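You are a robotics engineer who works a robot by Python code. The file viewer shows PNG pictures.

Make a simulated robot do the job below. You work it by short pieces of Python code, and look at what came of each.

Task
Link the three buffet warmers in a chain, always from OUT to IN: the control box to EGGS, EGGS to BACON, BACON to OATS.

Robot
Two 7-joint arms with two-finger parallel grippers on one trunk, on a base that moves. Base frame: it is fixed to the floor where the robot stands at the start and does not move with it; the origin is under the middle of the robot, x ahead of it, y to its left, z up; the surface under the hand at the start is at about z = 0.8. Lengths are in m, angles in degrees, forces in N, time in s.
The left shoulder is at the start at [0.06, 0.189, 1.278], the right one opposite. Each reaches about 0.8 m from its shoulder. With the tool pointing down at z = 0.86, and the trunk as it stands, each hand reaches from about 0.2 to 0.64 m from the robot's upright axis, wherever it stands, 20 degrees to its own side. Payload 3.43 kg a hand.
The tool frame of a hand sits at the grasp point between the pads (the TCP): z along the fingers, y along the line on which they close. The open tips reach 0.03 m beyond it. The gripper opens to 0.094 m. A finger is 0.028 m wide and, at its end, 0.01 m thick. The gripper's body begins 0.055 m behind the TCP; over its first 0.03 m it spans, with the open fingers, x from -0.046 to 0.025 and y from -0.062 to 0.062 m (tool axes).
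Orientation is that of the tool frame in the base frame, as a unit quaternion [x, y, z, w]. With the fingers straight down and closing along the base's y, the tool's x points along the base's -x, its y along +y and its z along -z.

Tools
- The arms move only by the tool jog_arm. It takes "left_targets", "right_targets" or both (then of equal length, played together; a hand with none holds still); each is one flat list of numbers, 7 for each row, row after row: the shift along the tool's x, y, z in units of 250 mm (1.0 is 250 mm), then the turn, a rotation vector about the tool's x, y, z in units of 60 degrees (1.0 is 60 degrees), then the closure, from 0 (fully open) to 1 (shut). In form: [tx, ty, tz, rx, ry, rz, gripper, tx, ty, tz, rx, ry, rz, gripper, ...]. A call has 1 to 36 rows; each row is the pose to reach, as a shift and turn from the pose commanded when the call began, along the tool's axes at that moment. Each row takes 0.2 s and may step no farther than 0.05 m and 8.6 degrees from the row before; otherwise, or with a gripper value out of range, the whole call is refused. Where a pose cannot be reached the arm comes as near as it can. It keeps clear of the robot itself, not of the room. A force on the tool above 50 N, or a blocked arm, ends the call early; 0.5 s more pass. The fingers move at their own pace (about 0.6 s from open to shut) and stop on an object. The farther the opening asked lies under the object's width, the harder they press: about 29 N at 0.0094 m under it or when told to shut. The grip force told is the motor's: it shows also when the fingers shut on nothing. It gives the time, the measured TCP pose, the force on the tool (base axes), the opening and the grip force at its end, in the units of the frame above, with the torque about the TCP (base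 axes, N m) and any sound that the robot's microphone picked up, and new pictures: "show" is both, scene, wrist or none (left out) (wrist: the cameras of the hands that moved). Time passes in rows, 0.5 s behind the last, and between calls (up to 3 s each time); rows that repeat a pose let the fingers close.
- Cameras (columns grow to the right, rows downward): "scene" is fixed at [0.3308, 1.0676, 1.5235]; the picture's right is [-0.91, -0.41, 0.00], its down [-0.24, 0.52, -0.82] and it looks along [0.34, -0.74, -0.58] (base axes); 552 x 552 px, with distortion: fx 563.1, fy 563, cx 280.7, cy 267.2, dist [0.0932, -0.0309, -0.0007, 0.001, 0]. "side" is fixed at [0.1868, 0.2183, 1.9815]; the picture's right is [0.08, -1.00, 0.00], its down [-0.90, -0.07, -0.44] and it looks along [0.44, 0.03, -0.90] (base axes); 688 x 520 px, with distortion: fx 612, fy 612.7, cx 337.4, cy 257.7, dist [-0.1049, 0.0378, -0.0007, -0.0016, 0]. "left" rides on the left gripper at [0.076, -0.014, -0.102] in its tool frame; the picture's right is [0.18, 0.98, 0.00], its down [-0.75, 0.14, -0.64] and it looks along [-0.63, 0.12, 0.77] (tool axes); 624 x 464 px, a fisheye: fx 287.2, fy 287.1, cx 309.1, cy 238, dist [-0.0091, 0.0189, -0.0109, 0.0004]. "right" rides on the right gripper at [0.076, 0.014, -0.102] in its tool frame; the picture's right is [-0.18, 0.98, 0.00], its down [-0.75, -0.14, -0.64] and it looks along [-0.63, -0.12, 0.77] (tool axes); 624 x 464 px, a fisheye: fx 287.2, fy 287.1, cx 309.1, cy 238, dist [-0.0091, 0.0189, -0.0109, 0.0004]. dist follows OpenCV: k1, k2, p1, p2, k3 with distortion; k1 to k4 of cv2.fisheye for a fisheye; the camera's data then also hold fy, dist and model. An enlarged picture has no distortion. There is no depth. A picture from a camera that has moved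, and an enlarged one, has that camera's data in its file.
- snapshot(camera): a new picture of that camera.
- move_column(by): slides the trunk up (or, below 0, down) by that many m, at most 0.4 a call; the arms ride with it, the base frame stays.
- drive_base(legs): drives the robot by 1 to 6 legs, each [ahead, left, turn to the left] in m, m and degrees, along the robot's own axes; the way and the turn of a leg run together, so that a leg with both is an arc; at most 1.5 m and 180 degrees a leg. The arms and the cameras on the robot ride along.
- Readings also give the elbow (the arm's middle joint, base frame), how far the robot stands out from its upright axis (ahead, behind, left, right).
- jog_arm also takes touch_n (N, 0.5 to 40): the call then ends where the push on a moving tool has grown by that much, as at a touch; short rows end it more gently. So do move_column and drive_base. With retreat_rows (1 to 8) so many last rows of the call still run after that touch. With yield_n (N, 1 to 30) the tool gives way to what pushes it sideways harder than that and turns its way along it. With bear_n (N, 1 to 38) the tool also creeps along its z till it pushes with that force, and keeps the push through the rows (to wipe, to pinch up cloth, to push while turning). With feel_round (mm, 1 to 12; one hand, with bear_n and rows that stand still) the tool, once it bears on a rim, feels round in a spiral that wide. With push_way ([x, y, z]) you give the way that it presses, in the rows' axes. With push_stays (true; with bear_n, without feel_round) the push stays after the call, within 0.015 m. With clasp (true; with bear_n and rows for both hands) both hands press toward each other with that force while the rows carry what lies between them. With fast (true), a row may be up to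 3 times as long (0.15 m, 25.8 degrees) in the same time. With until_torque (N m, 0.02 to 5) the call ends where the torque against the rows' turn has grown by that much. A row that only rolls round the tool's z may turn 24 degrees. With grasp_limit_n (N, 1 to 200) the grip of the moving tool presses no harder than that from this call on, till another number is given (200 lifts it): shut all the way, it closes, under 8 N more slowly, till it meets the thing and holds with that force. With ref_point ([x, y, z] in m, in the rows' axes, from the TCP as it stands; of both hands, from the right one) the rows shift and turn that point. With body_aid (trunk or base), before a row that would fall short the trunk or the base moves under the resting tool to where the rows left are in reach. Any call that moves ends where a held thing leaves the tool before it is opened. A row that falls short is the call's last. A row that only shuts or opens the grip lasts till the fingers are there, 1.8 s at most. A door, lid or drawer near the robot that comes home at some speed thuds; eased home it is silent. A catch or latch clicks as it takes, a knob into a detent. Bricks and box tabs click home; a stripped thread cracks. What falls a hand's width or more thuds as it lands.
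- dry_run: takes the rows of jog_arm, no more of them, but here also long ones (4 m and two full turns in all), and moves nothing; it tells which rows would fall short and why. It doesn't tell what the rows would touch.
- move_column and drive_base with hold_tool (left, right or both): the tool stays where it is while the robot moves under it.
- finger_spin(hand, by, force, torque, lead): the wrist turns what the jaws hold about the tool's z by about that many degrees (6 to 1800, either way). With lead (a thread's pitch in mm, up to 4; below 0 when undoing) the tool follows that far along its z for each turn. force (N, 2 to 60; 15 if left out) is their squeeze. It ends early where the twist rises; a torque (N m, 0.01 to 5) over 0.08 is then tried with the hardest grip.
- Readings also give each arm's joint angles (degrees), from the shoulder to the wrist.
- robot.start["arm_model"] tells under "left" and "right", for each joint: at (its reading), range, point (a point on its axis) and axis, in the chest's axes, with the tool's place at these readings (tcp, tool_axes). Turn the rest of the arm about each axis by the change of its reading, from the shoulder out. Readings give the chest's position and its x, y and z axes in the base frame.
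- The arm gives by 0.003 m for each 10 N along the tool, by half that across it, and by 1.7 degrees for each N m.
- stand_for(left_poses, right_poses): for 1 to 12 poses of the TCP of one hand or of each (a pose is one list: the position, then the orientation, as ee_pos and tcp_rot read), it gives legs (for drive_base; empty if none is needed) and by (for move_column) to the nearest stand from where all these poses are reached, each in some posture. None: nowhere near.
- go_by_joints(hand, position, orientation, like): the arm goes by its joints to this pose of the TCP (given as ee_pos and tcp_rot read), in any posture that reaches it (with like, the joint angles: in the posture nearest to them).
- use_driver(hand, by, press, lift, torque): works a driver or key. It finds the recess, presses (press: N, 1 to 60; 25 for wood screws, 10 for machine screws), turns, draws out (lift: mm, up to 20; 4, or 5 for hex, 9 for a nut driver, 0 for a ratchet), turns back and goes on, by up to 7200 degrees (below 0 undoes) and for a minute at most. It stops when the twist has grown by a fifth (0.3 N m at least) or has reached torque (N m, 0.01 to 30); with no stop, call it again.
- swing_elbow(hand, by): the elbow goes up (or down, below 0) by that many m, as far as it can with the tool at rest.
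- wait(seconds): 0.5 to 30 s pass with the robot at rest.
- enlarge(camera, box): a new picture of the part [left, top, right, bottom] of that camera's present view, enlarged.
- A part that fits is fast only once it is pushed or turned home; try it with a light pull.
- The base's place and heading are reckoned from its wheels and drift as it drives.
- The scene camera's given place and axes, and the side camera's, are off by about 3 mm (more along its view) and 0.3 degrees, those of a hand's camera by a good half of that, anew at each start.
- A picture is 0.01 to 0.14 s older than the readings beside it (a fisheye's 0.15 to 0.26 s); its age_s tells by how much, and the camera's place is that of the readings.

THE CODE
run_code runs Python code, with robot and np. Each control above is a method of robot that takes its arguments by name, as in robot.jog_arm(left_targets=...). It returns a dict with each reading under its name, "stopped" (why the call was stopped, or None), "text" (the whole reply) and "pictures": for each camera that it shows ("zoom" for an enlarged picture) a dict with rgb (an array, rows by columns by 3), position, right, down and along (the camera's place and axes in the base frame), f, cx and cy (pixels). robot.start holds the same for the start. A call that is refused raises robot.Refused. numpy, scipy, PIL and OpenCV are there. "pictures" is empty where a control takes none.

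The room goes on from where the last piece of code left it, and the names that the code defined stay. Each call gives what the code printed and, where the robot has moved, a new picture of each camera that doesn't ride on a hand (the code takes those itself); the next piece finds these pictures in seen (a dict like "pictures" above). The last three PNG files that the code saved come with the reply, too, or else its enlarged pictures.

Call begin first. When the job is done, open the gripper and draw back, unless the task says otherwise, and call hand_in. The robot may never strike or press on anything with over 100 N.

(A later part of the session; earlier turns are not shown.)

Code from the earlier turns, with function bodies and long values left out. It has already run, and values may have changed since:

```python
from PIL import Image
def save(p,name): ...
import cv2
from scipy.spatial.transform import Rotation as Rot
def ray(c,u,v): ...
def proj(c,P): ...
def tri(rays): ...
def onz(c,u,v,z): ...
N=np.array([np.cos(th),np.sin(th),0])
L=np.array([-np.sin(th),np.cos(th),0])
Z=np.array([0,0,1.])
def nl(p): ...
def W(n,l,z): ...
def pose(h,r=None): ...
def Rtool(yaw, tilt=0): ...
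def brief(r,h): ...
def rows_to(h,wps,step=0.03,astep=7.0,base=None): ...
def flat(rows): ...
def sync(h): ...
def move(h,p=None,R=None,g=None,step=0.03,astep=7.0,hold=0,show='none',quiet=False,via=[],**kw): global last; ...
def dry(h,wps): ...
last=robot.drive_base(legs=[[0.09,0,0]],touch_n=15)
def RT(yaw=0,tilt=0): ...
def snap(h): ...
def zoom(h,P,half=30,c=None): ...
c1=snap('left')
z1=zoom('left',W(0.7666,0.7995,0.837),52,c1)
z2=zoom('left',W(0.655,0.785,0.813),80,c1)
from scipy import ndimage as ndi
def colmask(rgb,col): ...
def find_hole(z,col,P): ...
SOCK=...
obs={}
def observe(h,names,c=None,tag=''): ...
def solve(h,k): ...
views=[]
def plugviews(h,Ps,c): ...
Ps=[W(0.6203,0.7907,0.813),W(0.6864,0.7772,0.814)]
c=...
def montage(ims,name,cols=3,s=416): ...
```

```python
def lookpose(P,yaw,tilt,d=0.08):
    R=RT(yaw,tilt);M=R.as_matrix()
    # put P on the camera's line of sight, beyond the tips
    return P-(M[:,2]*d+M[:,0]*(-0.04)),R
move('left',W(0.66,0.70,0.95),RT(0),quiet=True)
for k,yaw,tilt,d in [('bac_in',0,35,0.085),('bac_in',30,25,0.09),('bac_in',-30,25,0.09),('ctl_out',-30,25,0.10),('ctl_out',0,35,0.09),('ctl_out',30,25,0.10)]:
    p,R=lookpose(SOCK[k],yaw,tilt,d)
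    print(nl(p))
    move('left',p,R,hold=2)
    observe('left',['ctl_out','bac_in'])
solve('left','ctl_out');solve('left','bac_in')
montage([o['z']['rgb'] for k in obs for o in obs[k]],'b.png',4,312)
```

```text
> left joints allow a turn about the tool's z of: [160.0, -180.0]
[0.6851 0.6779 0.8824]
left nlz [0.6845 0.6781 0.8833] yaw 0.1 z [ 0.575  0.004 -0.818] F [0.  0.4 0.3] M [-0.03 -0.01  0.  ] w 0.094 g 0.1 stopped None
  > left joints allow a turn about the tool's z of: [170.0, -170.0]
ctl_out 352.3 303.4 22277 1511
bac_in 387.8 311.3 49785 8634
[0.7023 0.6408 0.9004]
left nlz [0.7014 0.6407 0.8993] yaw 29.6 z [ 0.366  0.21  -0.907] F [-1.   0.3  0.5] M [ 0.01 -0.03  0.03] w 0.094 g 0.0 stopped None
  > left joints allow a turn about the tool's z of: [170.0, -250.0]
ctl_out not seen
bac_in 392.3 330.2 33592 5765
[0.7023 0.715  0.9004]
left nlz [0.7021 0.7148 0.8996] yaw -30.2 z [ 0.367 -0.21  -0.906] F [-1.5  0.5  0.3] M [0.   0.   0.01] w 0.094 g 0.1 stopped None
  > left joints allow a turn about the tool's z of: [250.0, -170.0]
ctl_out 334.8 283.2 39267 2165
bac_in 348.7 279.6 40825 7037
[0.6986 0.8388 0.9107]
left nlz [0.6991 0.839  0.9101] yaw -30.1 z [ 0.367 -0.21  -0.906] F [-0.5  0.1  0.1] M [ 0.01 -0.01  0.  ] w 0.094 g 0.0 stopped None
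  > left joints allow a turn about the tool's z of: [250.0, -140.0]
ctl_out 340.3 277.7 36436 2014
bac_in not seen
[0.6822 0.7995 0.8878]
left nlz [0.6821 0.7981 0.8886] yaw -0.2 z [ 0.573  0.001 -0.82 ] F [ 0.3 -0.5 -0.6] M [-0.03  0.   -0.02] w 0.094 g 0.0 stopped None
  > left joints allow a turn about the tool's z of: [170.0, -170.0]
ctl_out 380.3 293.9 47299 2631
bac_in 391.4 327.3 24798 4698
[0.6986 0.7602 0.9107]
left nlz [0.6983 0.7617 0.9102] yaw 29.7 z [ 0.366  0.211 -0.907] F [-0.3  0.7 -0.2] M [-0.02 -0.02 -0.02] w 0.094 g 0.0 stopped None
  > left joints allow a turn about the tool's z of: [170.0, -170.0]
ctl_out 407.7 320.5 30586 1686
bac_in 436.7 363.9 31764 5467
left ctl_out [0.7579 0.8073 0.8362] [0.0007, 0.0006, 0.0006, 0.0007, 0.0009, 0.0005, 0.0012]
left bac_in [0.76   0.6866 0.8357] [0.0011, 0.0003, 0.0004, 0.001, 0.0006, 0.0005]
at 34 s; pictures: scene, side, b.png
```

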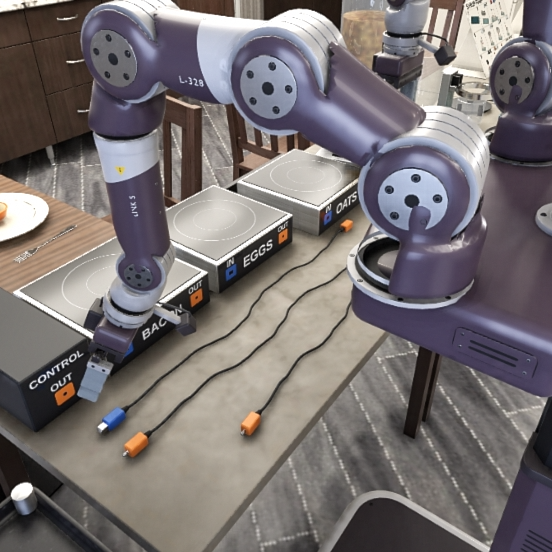

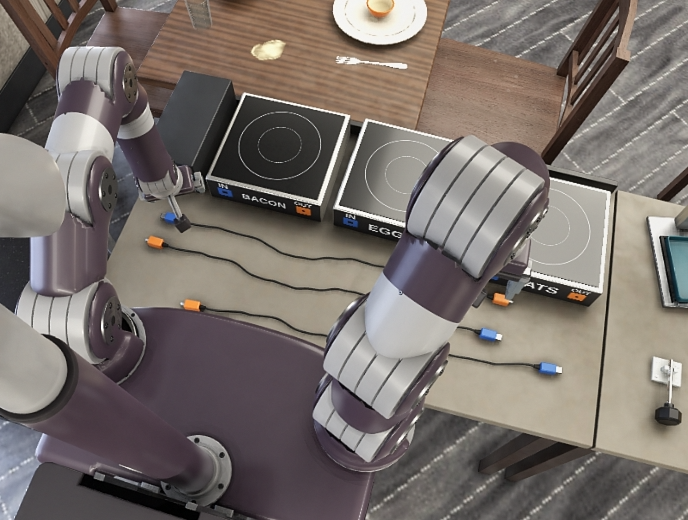

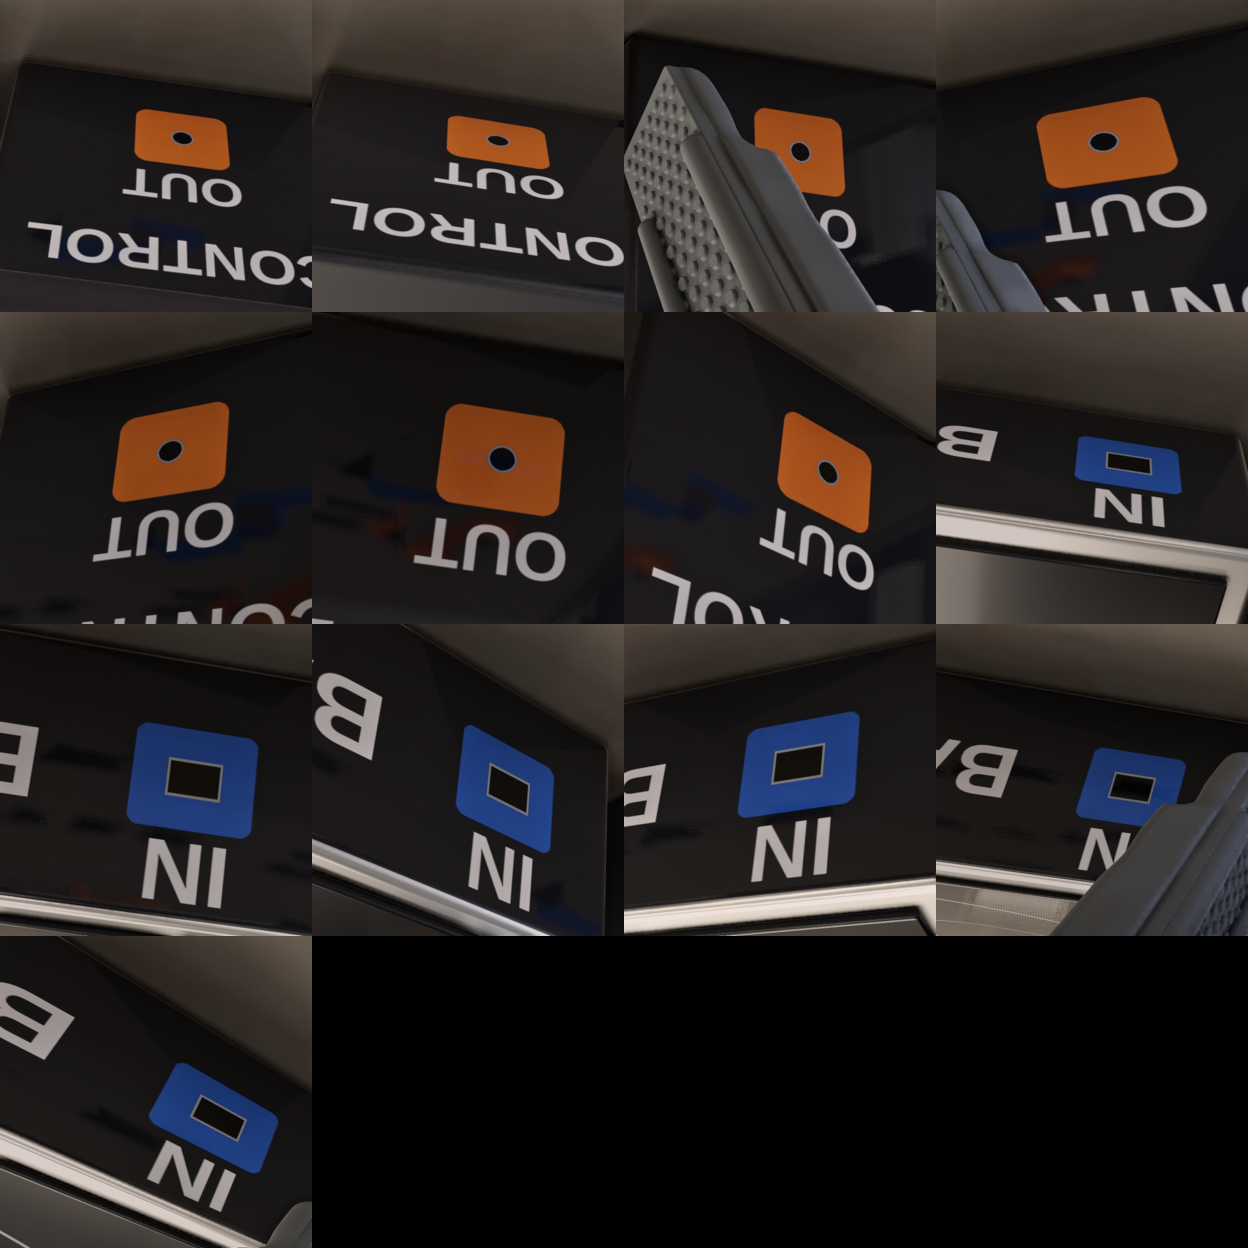

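```python
OFF=W(-0.007,0.008,0)
for k in SOCK: SOCK[k]=SOCK[k]+OFF
move('left',W(0.66,0.70,0.95),RT(0),quiet=True)
for k,yaw,tilt,d,ks in [('bac_out',-30,25,0.10,['bac_out']),('bac_out',0,35,0.09,['bac_out']),('bac_out',0,0,0.12,['bac_out']),('bac_out',25,25,0.10,['bac_out']),('egg_in',-30,25,0.10,['egg_in']),('egg_in',0,35,0.09,['egg_in']),('egg_in',0,0,0.12,['egg_in'])]:
    p,R=lookpose(SOCK[k],yaw,tilt,d)
    move('left',p,R,hold=2)
    observe('left',ks)
move('left',W(0.62,0.70,0.98),RT(0),quiet=True)
for k,yaw,tilt,d,ks in [('oat_in',0,0,0.13,['oat_in']),('oat_in',-30,25,0.10,['oat_in']),('oat_in',0,35,0.09,['oat_in']),('oat_in',30,25,0.10,['oat_in']),('egg_out',-25,25,0.10,['egg_out']),('egg_out',0,35,0.09,['egg_out']),('egg_out',0,0,0.12,['egg_out']),('egg_out',30,25,0.10,['egg_out']),('egg_in',30,25,0.10,['egg_in']),('egg_in',0,35,0.09,['egg_in']),('egg_in',-15,20,0.10,['egg_in']),('egg_in',0,0,0.12,['egg_in'])]:
    p,R=lookpose(SOCK[k],yaw,tilt,d)
    move('right',p,R,hold=2)
    observe('right',ks)
move('right',W(0.62,0.15,0.98),RT(0),quiet=True)
for yaw,tilt,d in [(0,35,0.10),(-30,25,0.10),(0,0,0.13)]:
    p,R=lookpose(SOCK['oat_out'],yaw,tilt,d)
    move('right',p,R,hold=2)
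    observe('right',['oat_out'])
move('right',W(0.60,0.05,0.98),RT(0),quiet=True)
for (h,k) in obs: solve(h,k)
```

```text
> left hand out of reach, approached as far as the arm can: row 5 (row 5: the arm can't take that pose from this posture; short by 0.009 m and 4.0 degrees) | left joints allow a turn about the tool's z of: [140.0, -340.0]
left nlz [0.6892 0.5429 0.9125] yaw -30.1 z [ 0.364 -0.212 -0.907] F [-0.4  0.2 -0.2] M [ 0.03 -0.    0.01] w 0.094 g 0.0 stopped None
  > left joints allow a turn about the tool's z of: [170.0, -170.0]
bac_out 335.6 318.3 32644 1781
left nlz [0.6732 0.5042 0.8893] yaw 0.1 z [ 0.571  0.004 -0.821] F [ 0.3 -0.5 -0.8] M [-0.01 -0.    0.  ] w 0.094 g 0.1 stopped None
  > left joints allow a turn about the tool's z of: [180.0, -170.0]
bac_out 317.6 311.1 43039 2335
left nlz [0.7002 0.5058 0.9327] yaw 0.0 z [ 0.226 -0.    -0.974] F [0.  0.5 0.9] M [ 0.04 -0.05  0.01] w 0.094 g 0.1 stopped None
  > left hand out of reach, approached as far as the arm can: row 4 (row 4: the arm can't take that pose from this posture; short by 0.015 m and 6.0 degrees) | left joints allow a turn about the tool's z of: [130.0, -310.0]
bac_out 316.1 329.1 29296 1583
left nlz [0.6869 0.4722 0.9124] yaw 25.2 z [ 0.382  0.182 -0.906] F [-0.2  0.4  0.5] M [-0.01  0.02  0.04] w 0.094 g 0.0 stopped None
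  > left joints allow a turn about the tool's z of: [160.0, -250.0]
bac_out 299.8 321.6 32840 1777
left nlz [0.6905 0.4406 0.9111] yaw -30.0 z [ 0.363 -0.211 -0.908] F [-0.1  0.1  0.3] M [-0.03  0.01  0.01] w 0.094 g 0.1 stopped None
  > left joints allow a turn about the tool's z of: [170.0, -170.0]
egg_in 341.8 322.4 33305 5815
left nlz [0.6738 0.4015 0.8877] yaw 0.0 z [ 0.573  0.002 -0.819] F [0.3 0.4 0.1] M [-0.03  0.03  0.  ] w 0.094 g 0.0 stopped None
  > left joints allow a turn about the tool's z of: [170.0, -230.0]
egg_in 309.0 324.0 43102 7531
left nlz [0.7066 0.4002 0.9421] yaw -0.1 z [ 0.148  0.002 -0.989] F [-0.7  0.2  0.3] M [ 0.   -0.01 -0.01] w 0.094 g 0.0 stopped None
  > left hand out of reach, approached as far as the arm can: row 4 (row 4: joint 5 at its end (1 is at the shoulder); short by 0.004 m and 2.0 degrees) | left joints allow a turn about the tool's z of: [40.0, -300.0]
egg_in 307.7 343.4 25615 4475
  > left hand out of reach, approached as far as the arm can: row 7 (row 7: joint 5 at its end (1 is at the shoulder); short by 0.018 m and 1.0 degrees) | left joints allow a turn about the tool's z of: [20.0, -320.0]
right nlz [0.6733 0.0843 0.9686] yaw -0.0 z [ 0.  0. -1.] F [ 0.2 -0.7  0.7] M [-0.01 -0.02  0.01] w 0.094 g 0.1 stopped None
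  > right joints allow a turn about the tool's z of: [190.0, -140.0]
oat_in 355.7 388.2 17489 3022
right nlz [0.6447 0.1235 0.9108] yaw -29.8 z [ 0.367 -0.211 -0.906] F [ 0.1 -0.1 -0.7] M [-0.01  0.01  0.03] w 0.094 g 0.1 stopped None
  > right joints allow a turn about the tool's z of: [190.0, -170.0]
oat_in 376.6 327.2 31308 5498
right nlz [0.628  0.0838 0.8878] yaw 0.2 z [ 0.571  0.    -0.821] F [-0.1  0.4 -0.1] M [-0.01 -0.    0.01] w 0.094 g 0.0 stopped None
  > right joints allow a turn about the tool's z of: [180.0, -190.0]
oat_in 351.1 336.3 42122 7317
right nlz [0.6444 0.0438 0.9111] yaw 30.5 z [ 0.364  0.215 -0.906] F [-0.7  0.1  0.3] M [ 0.01 -0.01 -0.03] w 0.094 g 0.1 stopped None
  > right joints allow a turn about the tool's z of: [160.0, -240.0]
oat_in 315.9 355.7 32000 5500
right nlz [0.6818 0.2527 0.9118] yaw -25.1 z [ 0.385 -0.177 -0.906] F [0.3 0.5 0.3] M [-0.01  0.03 -0.01] w 0.094 g 0.0 stopped None
  > right joints allow a turn about the tool's z of: [220.0, -170.0]
egg_out 354.6 326.1 32623 1761
right nlz [0.6684 0.2192 0.8886] yaw 0.2 z [ 0.573  0.    -0.82 ] F [ 0.1  0.7 -0.4] M [-0.02  0.02 -0.01] w 0.094 g 0.1 stopped None
  > right joints allow a turn about the tool's z of: [170.0, -170.0]
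egg_out 329.3 336.8 42695 2302
right nlz [0.7098 0.2198 0.9568] yaw -0.0 z [ 0.002 -0.004 -1.   ] F [ 0.5 -0.4  0.2] M [ 0.   -0.01 -0.03] w 0.094 g 0.1 stopped None
  > right joints allow a turn about the tool's z of: [180.0, -160.0]
egg_out 322.5 348.2 19604 1065
right nlz [0.685  0.1807 0.9113] yaw 29.9 z [ 0.369  0.212 -0.905] F [0.2 0.9 0.2] M [-0.03 -0.01  0.01] w 0.094 g 0.0 stopped None
  > right joints allow a turn about the tool's z of: [350.0, -60.0]
egg_out 298.0 346.1 32272 1743
right nlz [0.6872 0.3605 0.9133] yaw 30.1 z [ 0.366  0.214 -0.906] F [ 0.4 -0.2  0.2] M [-0.01  0.02  0.  ] w 0.094 g 0.1 stopped None
  > right joints allow a turn about the tool's z of: [350.0, -60.0]
egg_in 295.9 326.5 32280 5564
right nlz [0.6833 0.3712 0.907 ] yaw 22.1 z [ 0.435  0.171 -0.884] F [0.1 0.4 0.4] M [0.02 0.   0.03] w 0.094 g 0.0 stopped None
  > right hand out of reach, approached as far as the arm can: row 2 (row 2: joint 3, 5 at its end (1 is at the shoulder); short by 0.006 m and 4.0 degrees) | right joints allow a turn about the tool's z of: [340.0, 0.0]
egg_in 305.2 332.5 36430 6311
right nlz [0.685  0.3734 0.9075] yaw 18.6 z [ 0.422  0.154 -0.893] F [-0.7 -0.   0.2] M [ 0.01 -0.01  0.01] w 0.094 g 0.1 stopped None
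  > right hand out of reach, approached as far as the arm can: row 1 (row 1: joint 3, 5 at its end (1 is at the shoulder); short by 0.005 m and 4.0 degrees) | right joints allow a turn about the tool's z of: [330.0, -10.0]
egg_in 300.5 321.2 36798 6381
right nlz [0.7074 0.3932 0.9399] yaw 6.5 z [ 0.161  0.039 -0.986] F [ 0.4 -0.8 -0.1] M [-0.01  0.03  0.01] w 0.094 g 0.1 stopped None
  > right hand out of reach, approached as far as the arm can: row 4 (row 4: joint 5 at its end (1 is at the shoulder); short by 0.011 m and 5.0 degrees) | right joints allow a turn about the tool's z of: [320.0, -30.0]
egg_in 323.1 359.1 26027 4481
  > right joints allow a turn about the tool's z of: [200.0, -150.0]
right nlz [ 0.6252 -0.0978  0.8883] yaw -0.1 z [ 0.585  0.005 -0.811] F [-0.1  0.1  0.1] M [ 0.02 -0.05 -0.07] w 0.094 g 0.1 stopped None
  > right joints allow a turn about the tool's z of: [330.0, -10.0]
oat_out 355.9 373.4 40072 2160
right nlz [ 0.6467 -0.0569  0.9055] yaw -30.3 z [ 0.37  -0.203 -0.907] F [ 1.3 -0.5  0.3] M [-0.01  0.03 -0.02] w 0.094 g 0.2 stopped None
  > right joints allow a turn about the tool's z of: [340.0, 0.0]
oat_out 386.6 358.4 32708 1748
right nlz [ 0.6566 -0.0687  0.9216] yaw -21.4 z [ 0.285 -0.13  -0.95 ] F [-0.  -0.3 -0.4] M [-0.03  0.01 -0.02] w 0.094 g 0.1 stopped None
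  > right hand out of reach, approached as far as the arm can: row 2 (row 2: the arm can't take that pose from this posture; short by 0.004 m and 2.0 degrees) | right joints allow a turn about the tool's z of: [300.0, -60.0]
oat_out 386.5 370.7 30766 1655
  > right joints allow a turn about the tool's z of: [210.0, -140.0]
left ctl_out [0.7579 0.8073 0.8362] [0.0007, 0.0006, 0.0006, 0.0007, 0.0009, 0.0005, 0.0012]
left bac_in [0.76   0.6866 0.8357] [0.0011, 0.0003, 0.0004, 0.001, 0.0006, 0.0005]
left bac_out [0.7631 0.5064 0.8349] [0.0002, 0.0001, 0.0006, 0.0007]
left egg_in [0.7646 0.401  0.8347] [0.0012, 0.0013, 0.0006]
right oat_in [0.7254 0.09   0.8354] [0.0014, 0.0009, 0.0003, 0.001]
right egg_out [0.7597 0.2219 0.8356] [0.0014, 0.001, 0.0015, 0.0007]
right egg_in [0.7685 0.4031 0.8319] [0.0008, 0.0009, 0.0009, 0.0007]
right oat_out [ 0.727  -0.0895  0.8368] [0.0004, 0.0005, 0.0007]
at 84 s; pictures: scene, side, 140_zoom.png, 143_zoom.png, 146_zoom.png
```

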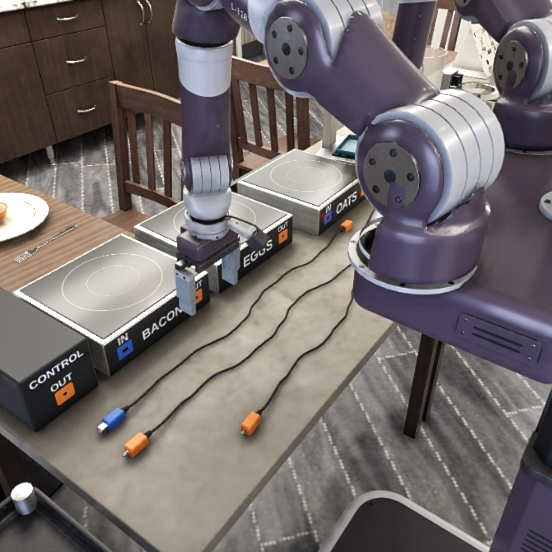

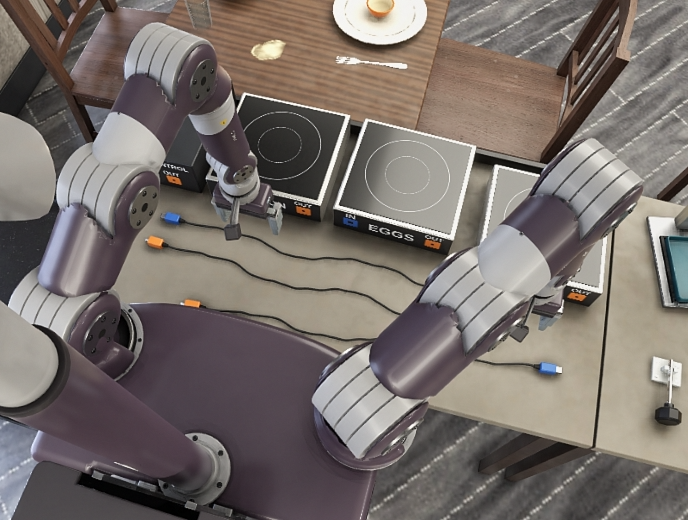

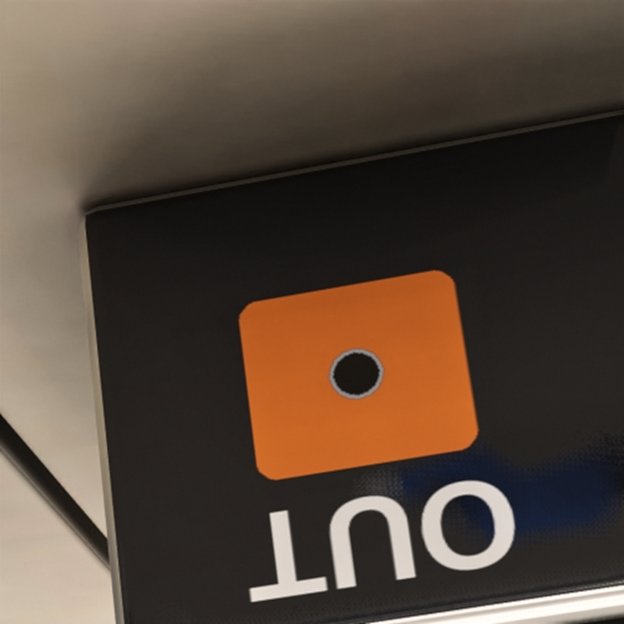

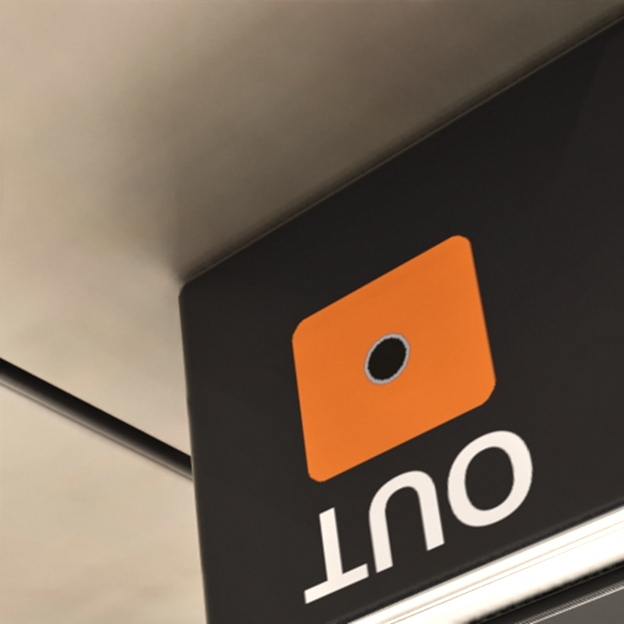

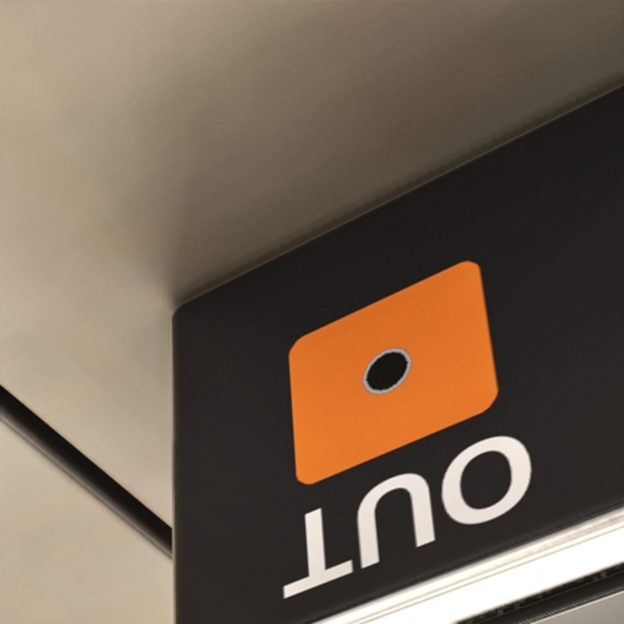

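```python
from scipy.optimize import least_squares
names=list(SOCK)
def corr(c,x):
    Rc=np.array([c['right'],c['down'],c['along']]).T
    d=dict(c);d['position']=np.array(c['position'])+Rc@x[:3]
    R2=Rc@Rot.from_rotvec(x[3:6]).as_matrix()
    d['right'],d['down'],d['along']=R2.T
    return d
def resid(x):
    r=[]
    cam={'left':x[0:6],'right':x[6:12]}
    for (h,k),os_ in obs.items():
        P=x[12+3*names.index(k):15+3*names.index(k)]
        for o in os_:
            c=corr(o['z'],cam[h]);oo,d=ray(c,*o['uv'])
            r+=list(np.cross(P-oo,d)/0.0005)
    for h in cam: r+=list(cam[h][:3]/0.0018)+list(cam[h][3:]/0.003)
    zs=x[14::3];r+=list((zs-zs.mean())/0.0004)
    return np.array(r)
x0=np.r_[np.zeros(12),np.concatenate([SOCK[k] for k in names])]
s=least_squares(resid,x0,x_scale=0.001)
CAL={'left':s.x[:6],'right':s.x[6:12]}
print(CAL,np.sqrt(np.mean(s.fun**2)))
for i,k in enumerate(names):
    SOCK[k]=s.x[12+3*i:15+3*i];print(k,nl(SOCK[k]))
# face yaw & sizes through plate outline
def onplane(c,uv,P,n):
    Rc=np.array([c['right'],c['down'],c['along']])
    d=np.c_[(uv[:,0]-c['cx'])/c['f'],(uv[:,1]-c['cy'])/c['f'],np.ones(len(uv))]@Rc
    t=((P-c['position'])@n)/(d@n)
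    return c['position']+d*t[:,None]
for (h,k),os_ in obs.items():
    out=[]
    for o in os_:
        c=corr(o['z'],CAL[h])
        cs,_=cv2.findContours(o['plate'].astype(np.uint8),cv2.RETR_EXTERNAL,cv2.CHAIN_APPROX_NONE)
        uv=cs[0][:,0,:].astype(float)
        oo,d=ray(c,*o['uv']);P=oo+d*((SOCK[k]-oo)@d)
        def f(a,ret=False):
            n=Rot.from_euler('z',a,degrees=True).apply(N);l=np.cross(Z,n)
            Q=onplane(c,uv,P,n)-P;a_,b_=Q@l,Q[:,2]
            m=np.abs(a_)<0.011
            sl=[np.polyfit(a_[m&(s_*b_>0)],b_[m&(s_*b_>0)],1)[0] for s_ in(1,-1)]
            if ret: return np.ptp(a_),np.ptp(b_)
            return np.mean(sl)
        a=least_squares(lambda a:[f(a[0])],[0.]).x[0]
        cs,_=cv2.findContours(o['hole'].astype(np.uint8),cv2.RETR_EXTERNAL,cv2.CHAIN_APPROX_NONE)
        Q=onplane(c,cs[0][:,0,:].astype(float),P,N)
        out.append((round(a,1),)+tuple(round(1000*v,1) for v in f(a,True))+(round(1000*np.ptp(Q@L),1),round(1000*np.ptp(Q[:,2]),1)))
    print(h,k,[tuple(float(v) for v in o) for o in out])
for h in('left','right'): print(last[h+'_joint angles'])
print(last['text'])
```

```text
{'left': array([ 0.0007, -0.0004,  0.0001,  0.0011,  0.0004,  0.0002]), 'right': array([-0.0003, -0.0007, -0.    ,  0.0007, -0.0001, -0.0004])} 0.9594467621648654
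ctl_out [0.7579 0.8081 0.8351]
bac_in [0.7598 0.6873 0.8348]
bac_out [0.7626 0.5071 0.8345]
egg_in [0.7645 0.4018 0.8341]
egg_out [0.7595 0.2217 0.8347]
oat_in [0.725  0.0899 0.8346]
oat_out [ 0.728 -0.09   0.835]
left ctl_out [(0.9, 32.3, 28.2, 8.0, 7.9), (0.8, 32.1, 28.2, 7.9, 7.9), (-27.9, 60.9, 34.1, 8.1, 7.8), (0.8, 32.1, 28.1, 8.1, 7.9), (0.9, 32.0, 28.0, 7.9, 7.9), (0.8, 31.9, 27.9, 8.1, 7.8), (0.9, 32.1, 28.1, 8.1, 7.9)]
left bac_in [(0.9, 32.2, 28.2, 14.5, 11.2), (1.0, 32.1, 28.1, 14.5, 10.8), (0.6, 32.2, 28.2, 14.6, 10.8), (0.8, 32.1, 28.2, 14.3, 10.9), (10.7, 35.6, 29.7, 14.3, 10.8), (0.9, 32.2, 28.3, 14.5, 11.0)]
left bac_out [(1.0, 31.9, 27.8, 7.8, 7.8), (1.1, 32.1, 28.1, 8.0, 7.8), (0.8, 32.0, 28.1, 7.9, 7.8), (0.8, 32.2, 28.2, 8.0, 7.9)]
left egg_in [(-0.7, 32.2, 28.2, 14.6, 10.9), (-1.0, 32.1, 28.1, 14.5, 10.9), (-0.8, 32.1, 28.4, 14.5, 11.2)]
right oat_in [(0.7, 32.6, 28.9, 14.6, 11.4), (0.8, 32.1, 28.2, 14.4, 11.0), (0.9, 32.5, 28.5, 14.6, 10.9), (0.9, 32.7, 28.7, 14.7, 11.1)]
right egg_out [(-1.0, 32.1, 28.2, 8.0, 7.8), (-1.1, 32.1, 28.1, 8.0, 7.9), (-0.7, 32.5, 29.4, 8.0, 8.2), (-0.8, 32.2, 28.3, 7.9, 7.8)]
right egg_in [(-1.1, 32.7, 28.6, 14.5, 11.1), (-1.3, 32.5, 28.4, 14.5, 11.0), (-1.2, 32.5, 28.7, 14.5, 11.1), (-0.9, 32.2, 28.3, 14.4, 11.0)]
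right oat_out [(1.0, 32.3, 28.3, 8.0, 7.8), (0.9, 32.7, 28.5, 8.0, 7.9), (0.6, 32.8, 28.9, 8.1, 8.1)]
[-11.2, 60.0, -1.7, 116.0, 153.9, -2.1, -143.4]
[35.7, 62.2, -11.7, 120.7, 0.1, 8.5, -35.1]
t: 83.6
left_ee_pos: [0.7548, 0.4386, 0.9626]
left_tcp_rot: [0.094, 0.995, 0.0, 0.033]
left_wrist_force: [-0.1, 0.0, -0.8]
left_moment: [0.0, 0.0, 0.0]
left_width: 0.094
left_grip_force: 0.0
left_joint angles: [-11.2, 60.0, -1.7, 116.0, 153.9, -2.1, -143.4]
left_elbow: [0.6826, 0.4634, 1.4327]
right_ee_pos: [0.5996, -0.0651, 0.9793]
right_tcp_rot: [0.095, 0.996, -0.001, 0.003]
right_wrist_force: [-0.3, 0.6, 0.9]
right_moment: [-0.01, 0.02, 0.01]
right_width: 0.094
right_grip_force: 0.0
right_joint angles: [35.7, 62.2, -11.7, 120.7, 0.1, 8.5, -35.1]
right_elbow: [0.5421, -0.006, 1.4479]
right joints allow a turn about the tool's z of: [210.0, -140.0]
trunk travel left (down, up): [-0.872, 0.118]
robot x, y, heading: [0.3197, 0.3915, -10.1]
stands out: [0.463, 0.259, 0.265, 0.463]
chest position: [0.32, 0.3921, 1.3001]
chest axes: [[0.9846, -0.1749, -0.0019], [0.1749, 0.9846, 0.0011], [0.0017, -0.0014, 1.0]]
at 84 s; pictures: none, as the robot has not moved
```

```python
YAW={'ctl_out':0.85,'bac_in':0.9,'bac_out':0.9,'egg_in':-1.1,'egg_out':-1.1,'oat_in':0.9,'oat_out':0.9}
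c=corr(z1,CAL['left'])
print('ctl top/bottom',[nl(p) for p in onplane(c,np.array([[0,540.],[600,614],[100,131],[600,203]]),SOCK['ctl_out'],N)])
# rounded box silhouette fit
import itertools
sph=np.array([v for v in itertools.product([-1,-.5,0,.5,1],repeat=3) if max(map(abs,v))==1]);sph=sph/np.linalg.norm(sph,axis=1)[:,None]
SG=np.array(list(itertools.product([-1,1],repeat=3)))
ang=np.radians(np.arange(0,360,7.5));DIR=np.c_[np.cos(ang),np.sin(ang)]
def plugmask(z,col,P,minsz=2000):
    m=ndi.binary_fill_holes(ndi.binary_opening(colmask(z['rgb'],col),iterations=2))
    lab,n=ndi.label(m);u0,v0=proj(z,P)[0];best=None
    for i in range(1,n+1):
        if (lab==i).sum()<minsz: continue
        v,u=ndi.center_of_mass(lab==i);d=np.hypot(u-u0,v-v0)
        if best is None or d<best[0]: best=(d,lab==i)
    return None if best is None else best[1]
def support(m):
    cs,_=cv2.findContours(m.astype(np.uint8),cv2.RETR_EXTERNAL,cv2.CHAIN_APPROX_NONE)
    uv=np.concatenate([c[:,0,:] for c in cs]).astype(float)
    return (uv@DIR.T).max(0)+0.5
def boxsup(c,P,R,dims,r):
    C=P+R.apply(SG*(np.array(dims)/2-r))
    pts=(C[:,None,:]+r*R.apply(sph)[None]).reshape(-1,3)
    return (proj(c,pts)@DIR.T).max(0)
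def fitplug(cs,col,P0,yaw0,dims=None,zfix=None):
    ms=[plugmask(c,col,P0) for c in cs]
    keep=[i for i,m in enumerate(ms) if m is not None]
    sups=[support(ms[i]) for i in keep];cs=[cs[i] for i in keep]
    def f(x):
        d,r=(x[4:7],x[7]) if dims is None else (dims[:3],dims[3])
        R=Rot.from_euler('z',x[3]*100-11,degrees=True)
        e=np.concatenate([boxsup(c,x[:3],R,d,r)-s_ for c,s_ in zip(cs,sups)])
        if zfix: e=np.r_[e,(x[2]-zfix)/0.00005]
        return e
    x0=np.r_[P0,yaw0/100]
    if dims is None: x0=np.r_[x0,0.036,0.02,0.018,0.003]
    s=least_squares(f,x0,loss='soft_l1',f_scale=1.5,x_scale=0.001)
    print('plug',nl(s.x[:3]),'yaw %.1f'%(s.x[3]*100),s.x[4:],'med res',np.median(np.abs(s.fun)).round(2),'views',len(cs))
    return s.x[:3],s.x[3]*100,s.x[4:]
r=fitplug([corr(views[i][1][0],CAL['left']) for i in(0,1,2,4,5)],'o',W(0.615,0.80,0.81),90)
r=fitplug([corr(views[i][1][1],CAL['left']) for i in(0,1,2,4)],'b',W(0.68,0.787,0.81),90)
AM=robot.start['arm_model']
def fk(h,q):
    m=AM[h];R=np.array(m['tool_axes']).T;p=np.array(m['tcp'])
    for j in range(6,-1,-1):
        a=np.array(m['axis'][j]);a=a/np.linalg.norm(a)
        Rj=Rot.from_rotvec(a*np.radians(q[j]-m['at'][j])).as_matrix();o=np.array(m['point'][j])
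        p=o+Rj@(p-o);R=Rj@R
    return p,R
def chest(r=None):
    r=r or last;return np.array(r['chest position']),np.array(r['chest axes'])
for h in('left','right'):
    p,R=fk(h,last[h+'_joint angles']);cp,CA=chest()
    print(cp+CA@p,cp+CA.T@p,pose(h)[0])
montage([v[1][1]['rgb'] for v in views],'a.png')
```

```text
ctl top/bottom [array([0.7579, 0.7561, 0.9047]), array([0.7579, 0.8405, 0.9044]), array([0.7579, 0.759 , 0.8042]), array([0.7579, 0.8533, 0.8023])]
plug [0.6137 0.7967 0.807 ] yaw 89.5 [0.0326 0.0185 0.0179 0.0036] med res 1.94 views 5
plug [0.6789 0.7844 0.8075] yaw 91.2 [0.0321 0.0177 0.0192 0.0033] med res 2.4 views 4
[0.7115 0.5835 0.9646] [0.7525 0.438  0.9634] [0.7548 0.4386 0.9626]
[0.7381 0.0592 0.983 ] [ 0.5969 -0.0635  0.9807] [ 0.5996 -0.0651  0.9793]
at 84 s; pictures: a.png
```

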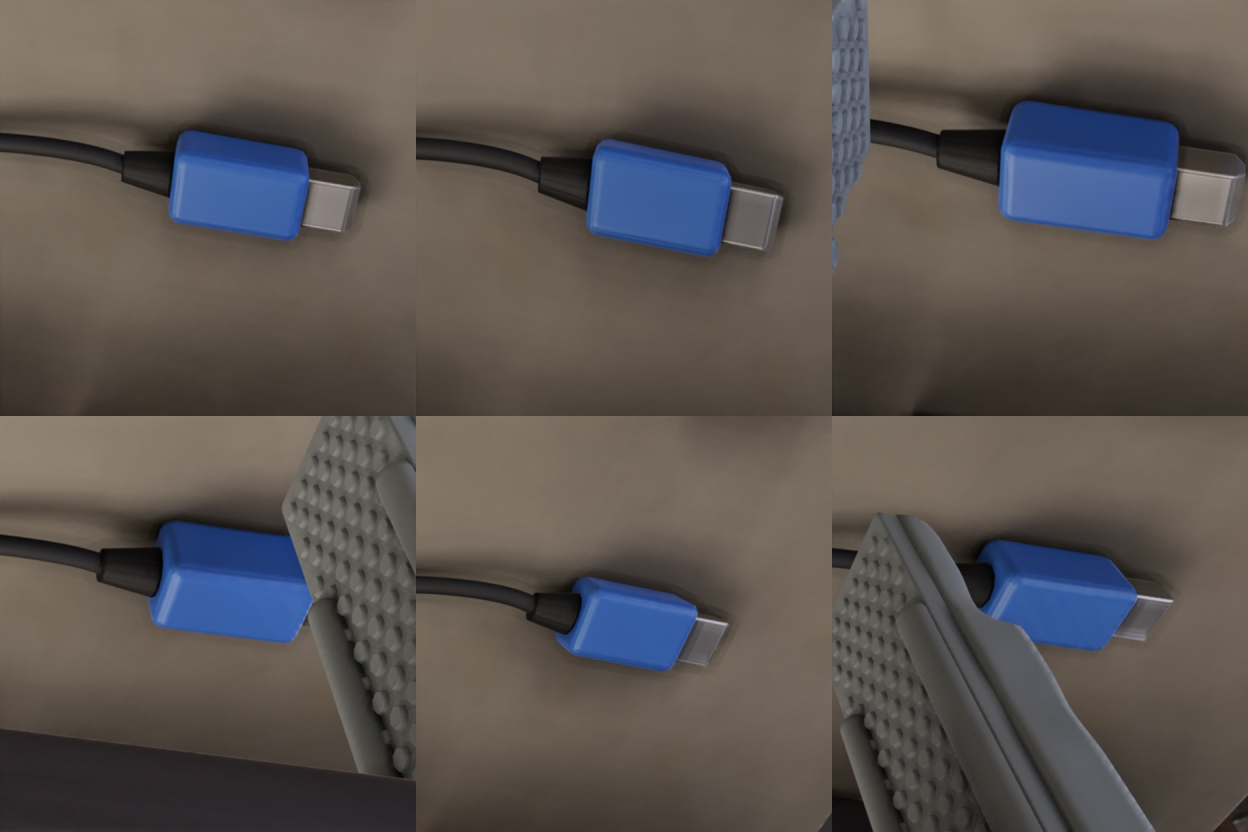

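```python
def gj(h,p,R,like):
    global last
    last=robot.go_by_joints(hand=h,position=[float(v) for v in p],orientation=[float(v) for v in R.as_quat()],like=like)
    sync(h);brief(last,h);print(last[h+'_joint angles'])
gj('left',W(0.60,0.70,1.14),RT(0),[10,15,15,115,0,35,-10])
move('right',W(0.60,0.10,1.14),RT(0))
last=robot.move_column(by=-0.15)
sync('left');sync('right')
print(last['text'])
for h,P,y in[('left',(0.614,0.793,0.832),90),('left',(0.74,0.808,0.858),0),('left',(0.745,0.507,0.858),0),('left',(0.50,0.667,0.832),90),('right',(0.686,0.055,0.832),-90),('right',(0.745,0.402,0.858),0),('right',(0.665,-0.07,0.832),-90)]:
    dry(h,[(W(*P),RT(y))])
```

```text
left nlz [0.6011 0.701  1.1408] yaw 0.1 z [ 0.002 -0.004 -1.   ] F [ 0.8 -0.1 -0.2] M [ 0.01  0.08 -0.01] w 0.094 g 0.0 stopped None
[11.2, 37.3, -27.1, 143.2, 0.6, 26.5, -12.6]
right nlz [0.5984 0.1015 1.1379] yaw 0.3 z [-0.002 -0.002 -1.   ] F [ 0.9 -0.9  0.1] M [0.   0.03 0.01] w 0.094 g 0.0 stopped None
  > right joints allow a turn about the tool's z of: [200.0, -140.0]
t: 91.2
left_ee_pos: [0.7231, 0.574, 0.9902]
left_tcp_rot: [0.095, 0.995, -0.002, 0.001]
left_wrist_force: [0.3, 0.2, 0.7]
left_moment: [0.0, -0.02, -0.01]
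left_width: 0.094
left_grip_force: 0.0
left_joint angles: [11.4, 37.3, -25.8, 142.7, 0.7, 25.7, -12.9]
left_elbow: [0.5709, 0.5707, 1.4266]
right_ee_pos: [0.6077, -0.0154, 0.9887]
right_tcp_rot: [0.093, 0.996, -0.001, -0.001]
right_wrist_force: [0.0, 0.5, 0.3]
right_moment: [-0.02, -0.02, -0.03]
right_width: 0.094
right_grip_force: 0.0
right_joint angles: [28.8, 35.0, -15.4, 132.1, 0.0, 28.1, -28.1]
right_elbow: [0.4817, 0.0863, 1.4149]
trunk travel left (down, up): [-0.721, 0.269]
robot x, y, heading: [0.3197, 0.3915, -10.1]
stands out: [0.415, 0.259, 0.312, 0.413]
chest position: [0.3199, 0.3915, 1.1481]
chest axes: [[0.9846, -0.1749, -0.0013], [0.1749, 0.9846, 0.0003], [0.0013, -0.0005, 1.0]]
every row is in reach
every row is in reach
every row is in reach
every row is in reach
every row is in reach
every row is in reach
every row is in reach
at 91 s; pictures: scene, side
```

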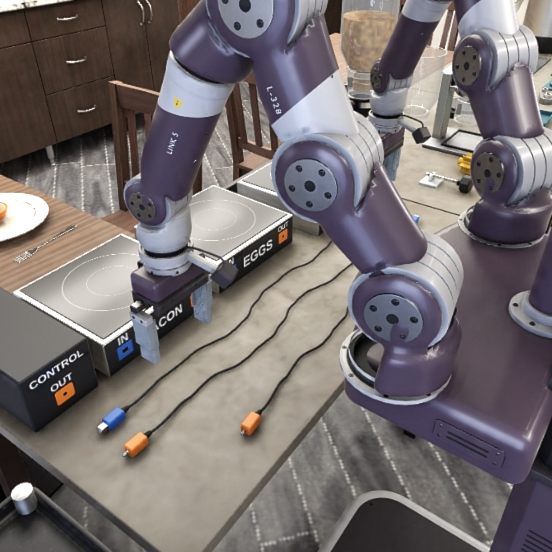

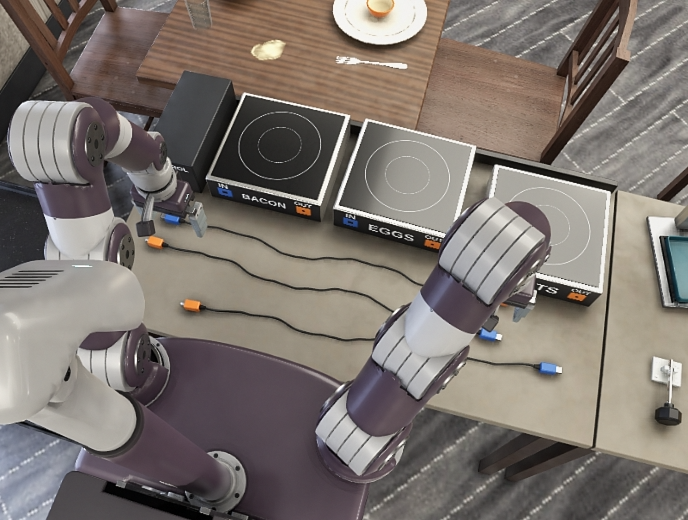

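```python
def G(w): return float(1-w/0.094)
TT={}
for h,P,y in[('left',(0.545,0.80),90),('right',(0.645,-0.06),-90)]:
    move(h,W(*P,0.93),RT(y),g=G(0.036))
    move(h,W(*P,0.845),hold=1)
    r=move(h,W(*P,0.815),step=0.002,touch_n=3)
    TT[h]=pose(h)[0][2];print(r[h+'_joint angles'])
    move(h,W(*P,0.90),hold=1)
print(TT)
DIM=np.array([0.032,0.018,0.018,0.003])
def seeplug(h,P,col,half=52):
    c=snap(h);z=corr(zoom(h,P,half,c),CAL[h]);return z
cs=[]
Pa=W(0.688,0.057,0.808)
for p,y in[((0.66,0.05,0.93),-90),((0.64,0.10,0.90),-70),((0.66,0.02,0.92),-30)]:
    move('right',W(*p),RT(y),g=0,hold=2)
    cs.append(seeplug('right',Pa,'o'))
fitplug(cs,'o',Pa,-90);Pa,ya,_=fitplug(cs,'o',Pa,-90,DIM)
montage([c['rgb'] for c in cs],'a.png')
```

```text
left nlz [0.5455 0.7994 0.9304] yaw 90.0 z [-0.006  0.005 -1.   ] F [-0.3 -0.4  0.1] M [0.02 0.02 0.  ] w 0.0367 g 0.1 stopped None
  > left joints allow a turn about the tool's z of: [230.0, -110.0]
left nlz [0.5457 0.7991 0.8451] yaw 89.9 z [-0.001 -0.002 -1.   ] F [ 0.1 -0.6  0.5] M [0.03 0.06 0.  ] w 0.0367 g 0.1 stopped None
  > left joints allow a turn about the tool's z of: [360.0, -280.0]
left nlz [0.5457 0.8001 0.8297] yaw 89.9 z [-0.001 -0.002 -1.   ] F [-0.2 -0.   0.3] M [ 0.02 -0.03  0.01] w 0.0367 g 0.0 stopped stopped in row 9 (left hand): the force on the tool changed by as much as was asked; the commanded pose now lies on the row's line, as far along as the tool got
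  > left joints allow a turn about the tool's z of: [240.0, -130.0] | stopped in row 9 (left hand): the force on the tool changed by as much as was asked; the commanded pose now lies on the row's line, as far along as the tool got
[32.1, 59.6, -15.0, 137.4, 0.2, -2.0, 56.8]
left nlz [0.5435 0.7991 0.9011] yaw 89.9 z [-0.001 -0.002 -1.   ] F [-0.   0.1  0.2] M [0.01 0.01 0.03] w 0.0367 g 0.1 stopped None
  > left joints allow a turn about the tool's z of: [230.0, -120.0]
right nlz [ 0.6438 -0.0604  0.9294] yaw -90.1 z [ 0.003  0.003 -1.   ] F [-0.6 -0.5 -0.5] M [-0.02 -0.01 -0.06] w 0.0357 g 0.0 stopped None
  > right joints allow a turn about the tool's z of: [120.0, -220.0]
right nlz [ 0.6432 -0.0594  0.846 ] yaw -90.1 z [ 0.003  0.003 -1.   ] F [-0.   0.2  0.6] M [0.02 0.02 0.  ] w 0.0357 g 0.0 stopped None
  > right joints allow a turn about the tool's z of: [120.0, -220.0]
right nlz [ 0.6441 -0.0619  0.8302] yaw -90.1 z [ 0.003  0.003 -1.   ] F [-0.3 -0.2  0.5] M [-0.01 -0.01  0.03] w 0.0357 g 0.1 stopped stopped in row 10 (right hand): the force on the tool changed by as much as was asked; the commanded pose now lies on the row's line, as far along as the tool got
  > right joints allow a turn about the tool's z of: [120.0, -220.0] | stopped in row 10 (right hand): the force on the tool changed by as much as was asked; the commanded pose now lies on the row's line, as far along as the tool got
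[44.1, 67.2, -8.3, 90.6, 0.4, 30.2, 46.8]
right nlz [ 0.6462 -0.0563  0.9003] yaw -90.3 z [ 0.003  0.003 -1.   ] F [-0.4 -0.2  0.4] M [-0.01  0.01 -0.04] w 0.0357 g 0.0 stopped None
  > right joints allow a turn about the tool's z of: [120.0, -220.0]
{'left': np.float64(0.8297), 'right': np.float64(0.8302)}
right nlz [0.6612 0.0508 0.931 ] yaw -90.1 z [ 0.  0. -1.] F [ 0.4 -0.  -0.2] M [-0.01  0.03  0.  ] w 0.0937 g 0.2 stopped None
  > right joints allow a turn about the tool's z of: [110.0, -230.0]
right nlz [0.638  0.1009 0.9029] yaw -69.9 z [ 0.001 -0.003 -1.   ] F [-0.3  0.6  0.1] M [-0.01 -0.02 -0.01] w 0.0937 g 0.0 stopped None
  > right joints allow a turn about the tool's z of: [120.0, -220.0]
right nlz [0.6582 0.0221 0.921 ] yaw -29.9 z [ 0.004 -0.003 -1.   ] F [ 0.3  0.2 -0.6] M [ 0.02  0.01 -0.01] w 0.0937 g 0.1 stopped None
  > right joints allow a turn about the tool's z of: [170.0, -170.0]
plug [0.6932 0.058  0.8098] yaw -88.7 [0.0327 0.0185 0.0169 0.0036] med res 2.31 views 3
plug [0.6932 0.0581 0.8098] yaw -88.9 [] med res 2.83 views 3
at 113 s; pictures: scene, side, a.png
```

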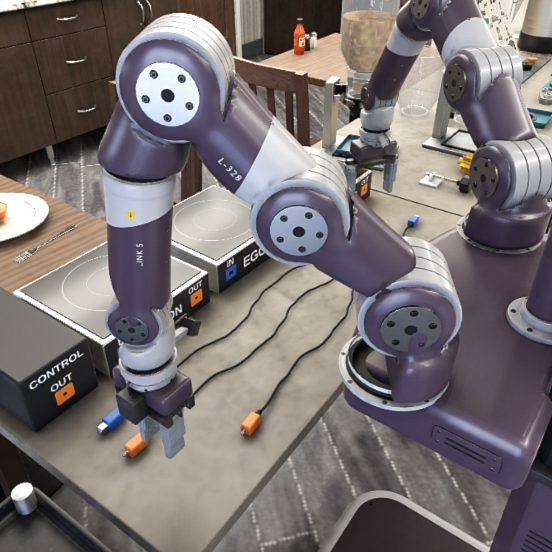

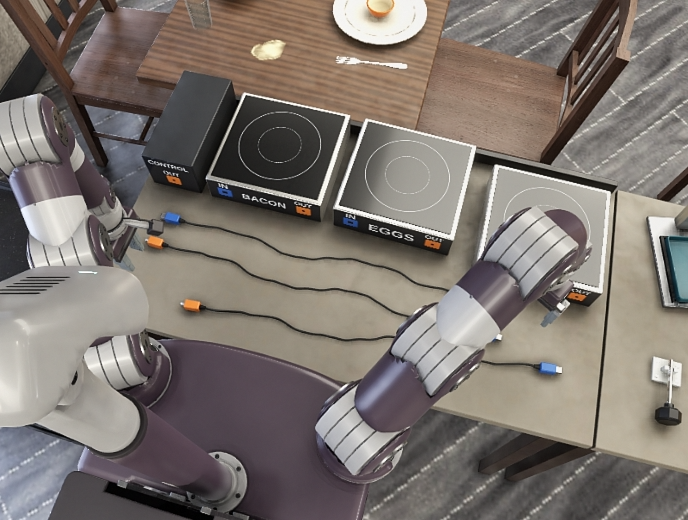

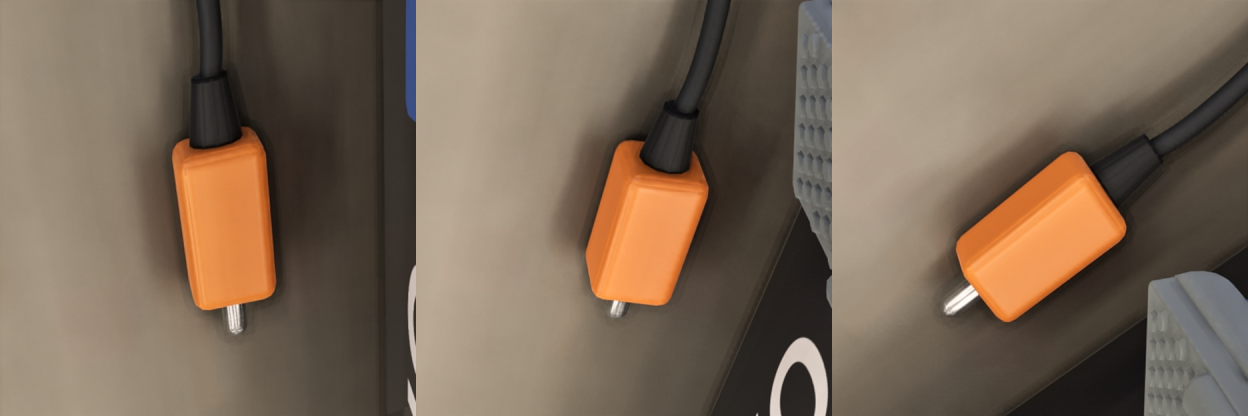

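```python
z=robot.enlarge(camera='scene',box=[100,350,220,470])['pictures']['zoom']
im=z['rgb'].copy()
p,R=pose('left')
Image.fromarray(im).save('a.png')
print({a:b for a,b in z.items() if a!='rgb'},proj(z,[p,p+R.apply([0,0,0.03]),p+R.apply([0,0.018,0.03]),p+R.apply([0,-0.018,0.03])]))
```

```text
{'position': array([0.3308, 1.0675, 1.5235]), 'right': array([-0.91  , -0.4146,  0.    ]), 'down': array([-0.2388,  0.5241, -0.8175]), 'along': array([ 0.3389, -0.7439, -0.5759]), 'f': 2614.9, 'cx': 830.9, 'cy': -380.4, 'age_s': 0.038} [[279.3346 371.0916]
 [291.6691 436.1684]
 [334.9655 465.4484]
 [249.3085 407.5214]]
at 113 s; pictures: a.png
```

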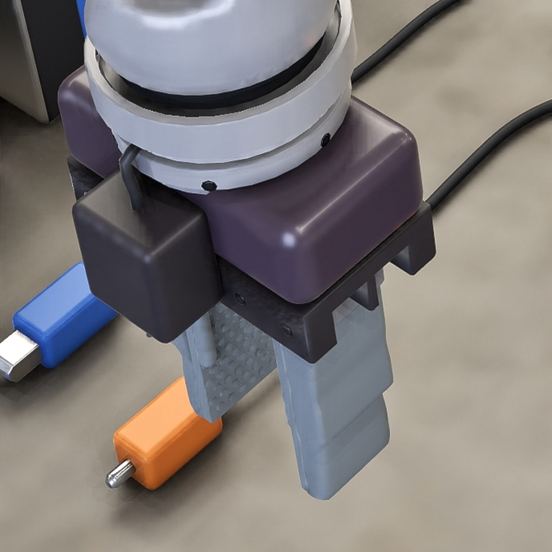

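```python
Rl=Rot.from_rotvec(L*np.radians(-3))*RT(-89)
print(nl(Rl.apply([0,0,1])))
Pg=np.array([Pa[0],Pa[1],0.809])+L*0.002-N*0.0005
tcp=Pg-Rl.apply([0,0,0.0235])
move('right',tcp+Z*0.085,Rl,g=G(0.028),hold=2)
c=snap('right');save(c,'a.png')
z=corr(zoom('right',Pa,70,c),CAL['right']);save(z,'b.png')
r=move('right',tcp+Z*0.03,step=0.006,touch_n=3)
c=snap('right');z=corr(zoom('right',Pa,70,c),CAL['right']);save(z,'c.png')
```

```text
[ 0.0523 -0.     -0.9986]
right nlz [0.6911 0.0604 0.9176] yaw -89.1 z [ 0.051 -0.    -0.999] F [-0.9  0.  -0.5] M [ 0.01 -0.01  0.01] w 0.0285 g 0.2 stopped None
  > right joints allow a turn about the tool's z of: [110.0, -230.0]
right nlz [0.6922 0.06   0.8615] yaw -89.0 z [ 0.052  0.001 -0.999] F [-0.6  0.3  0.3] M [0.03 0.03 0.  ] w 0.0285 g 0.1 stopped None
  > right joints allow a turn about the tool's z of: [110.0, -230.0]
at 118 s; pictures: scene, side, a.png, b.png, c.png
```

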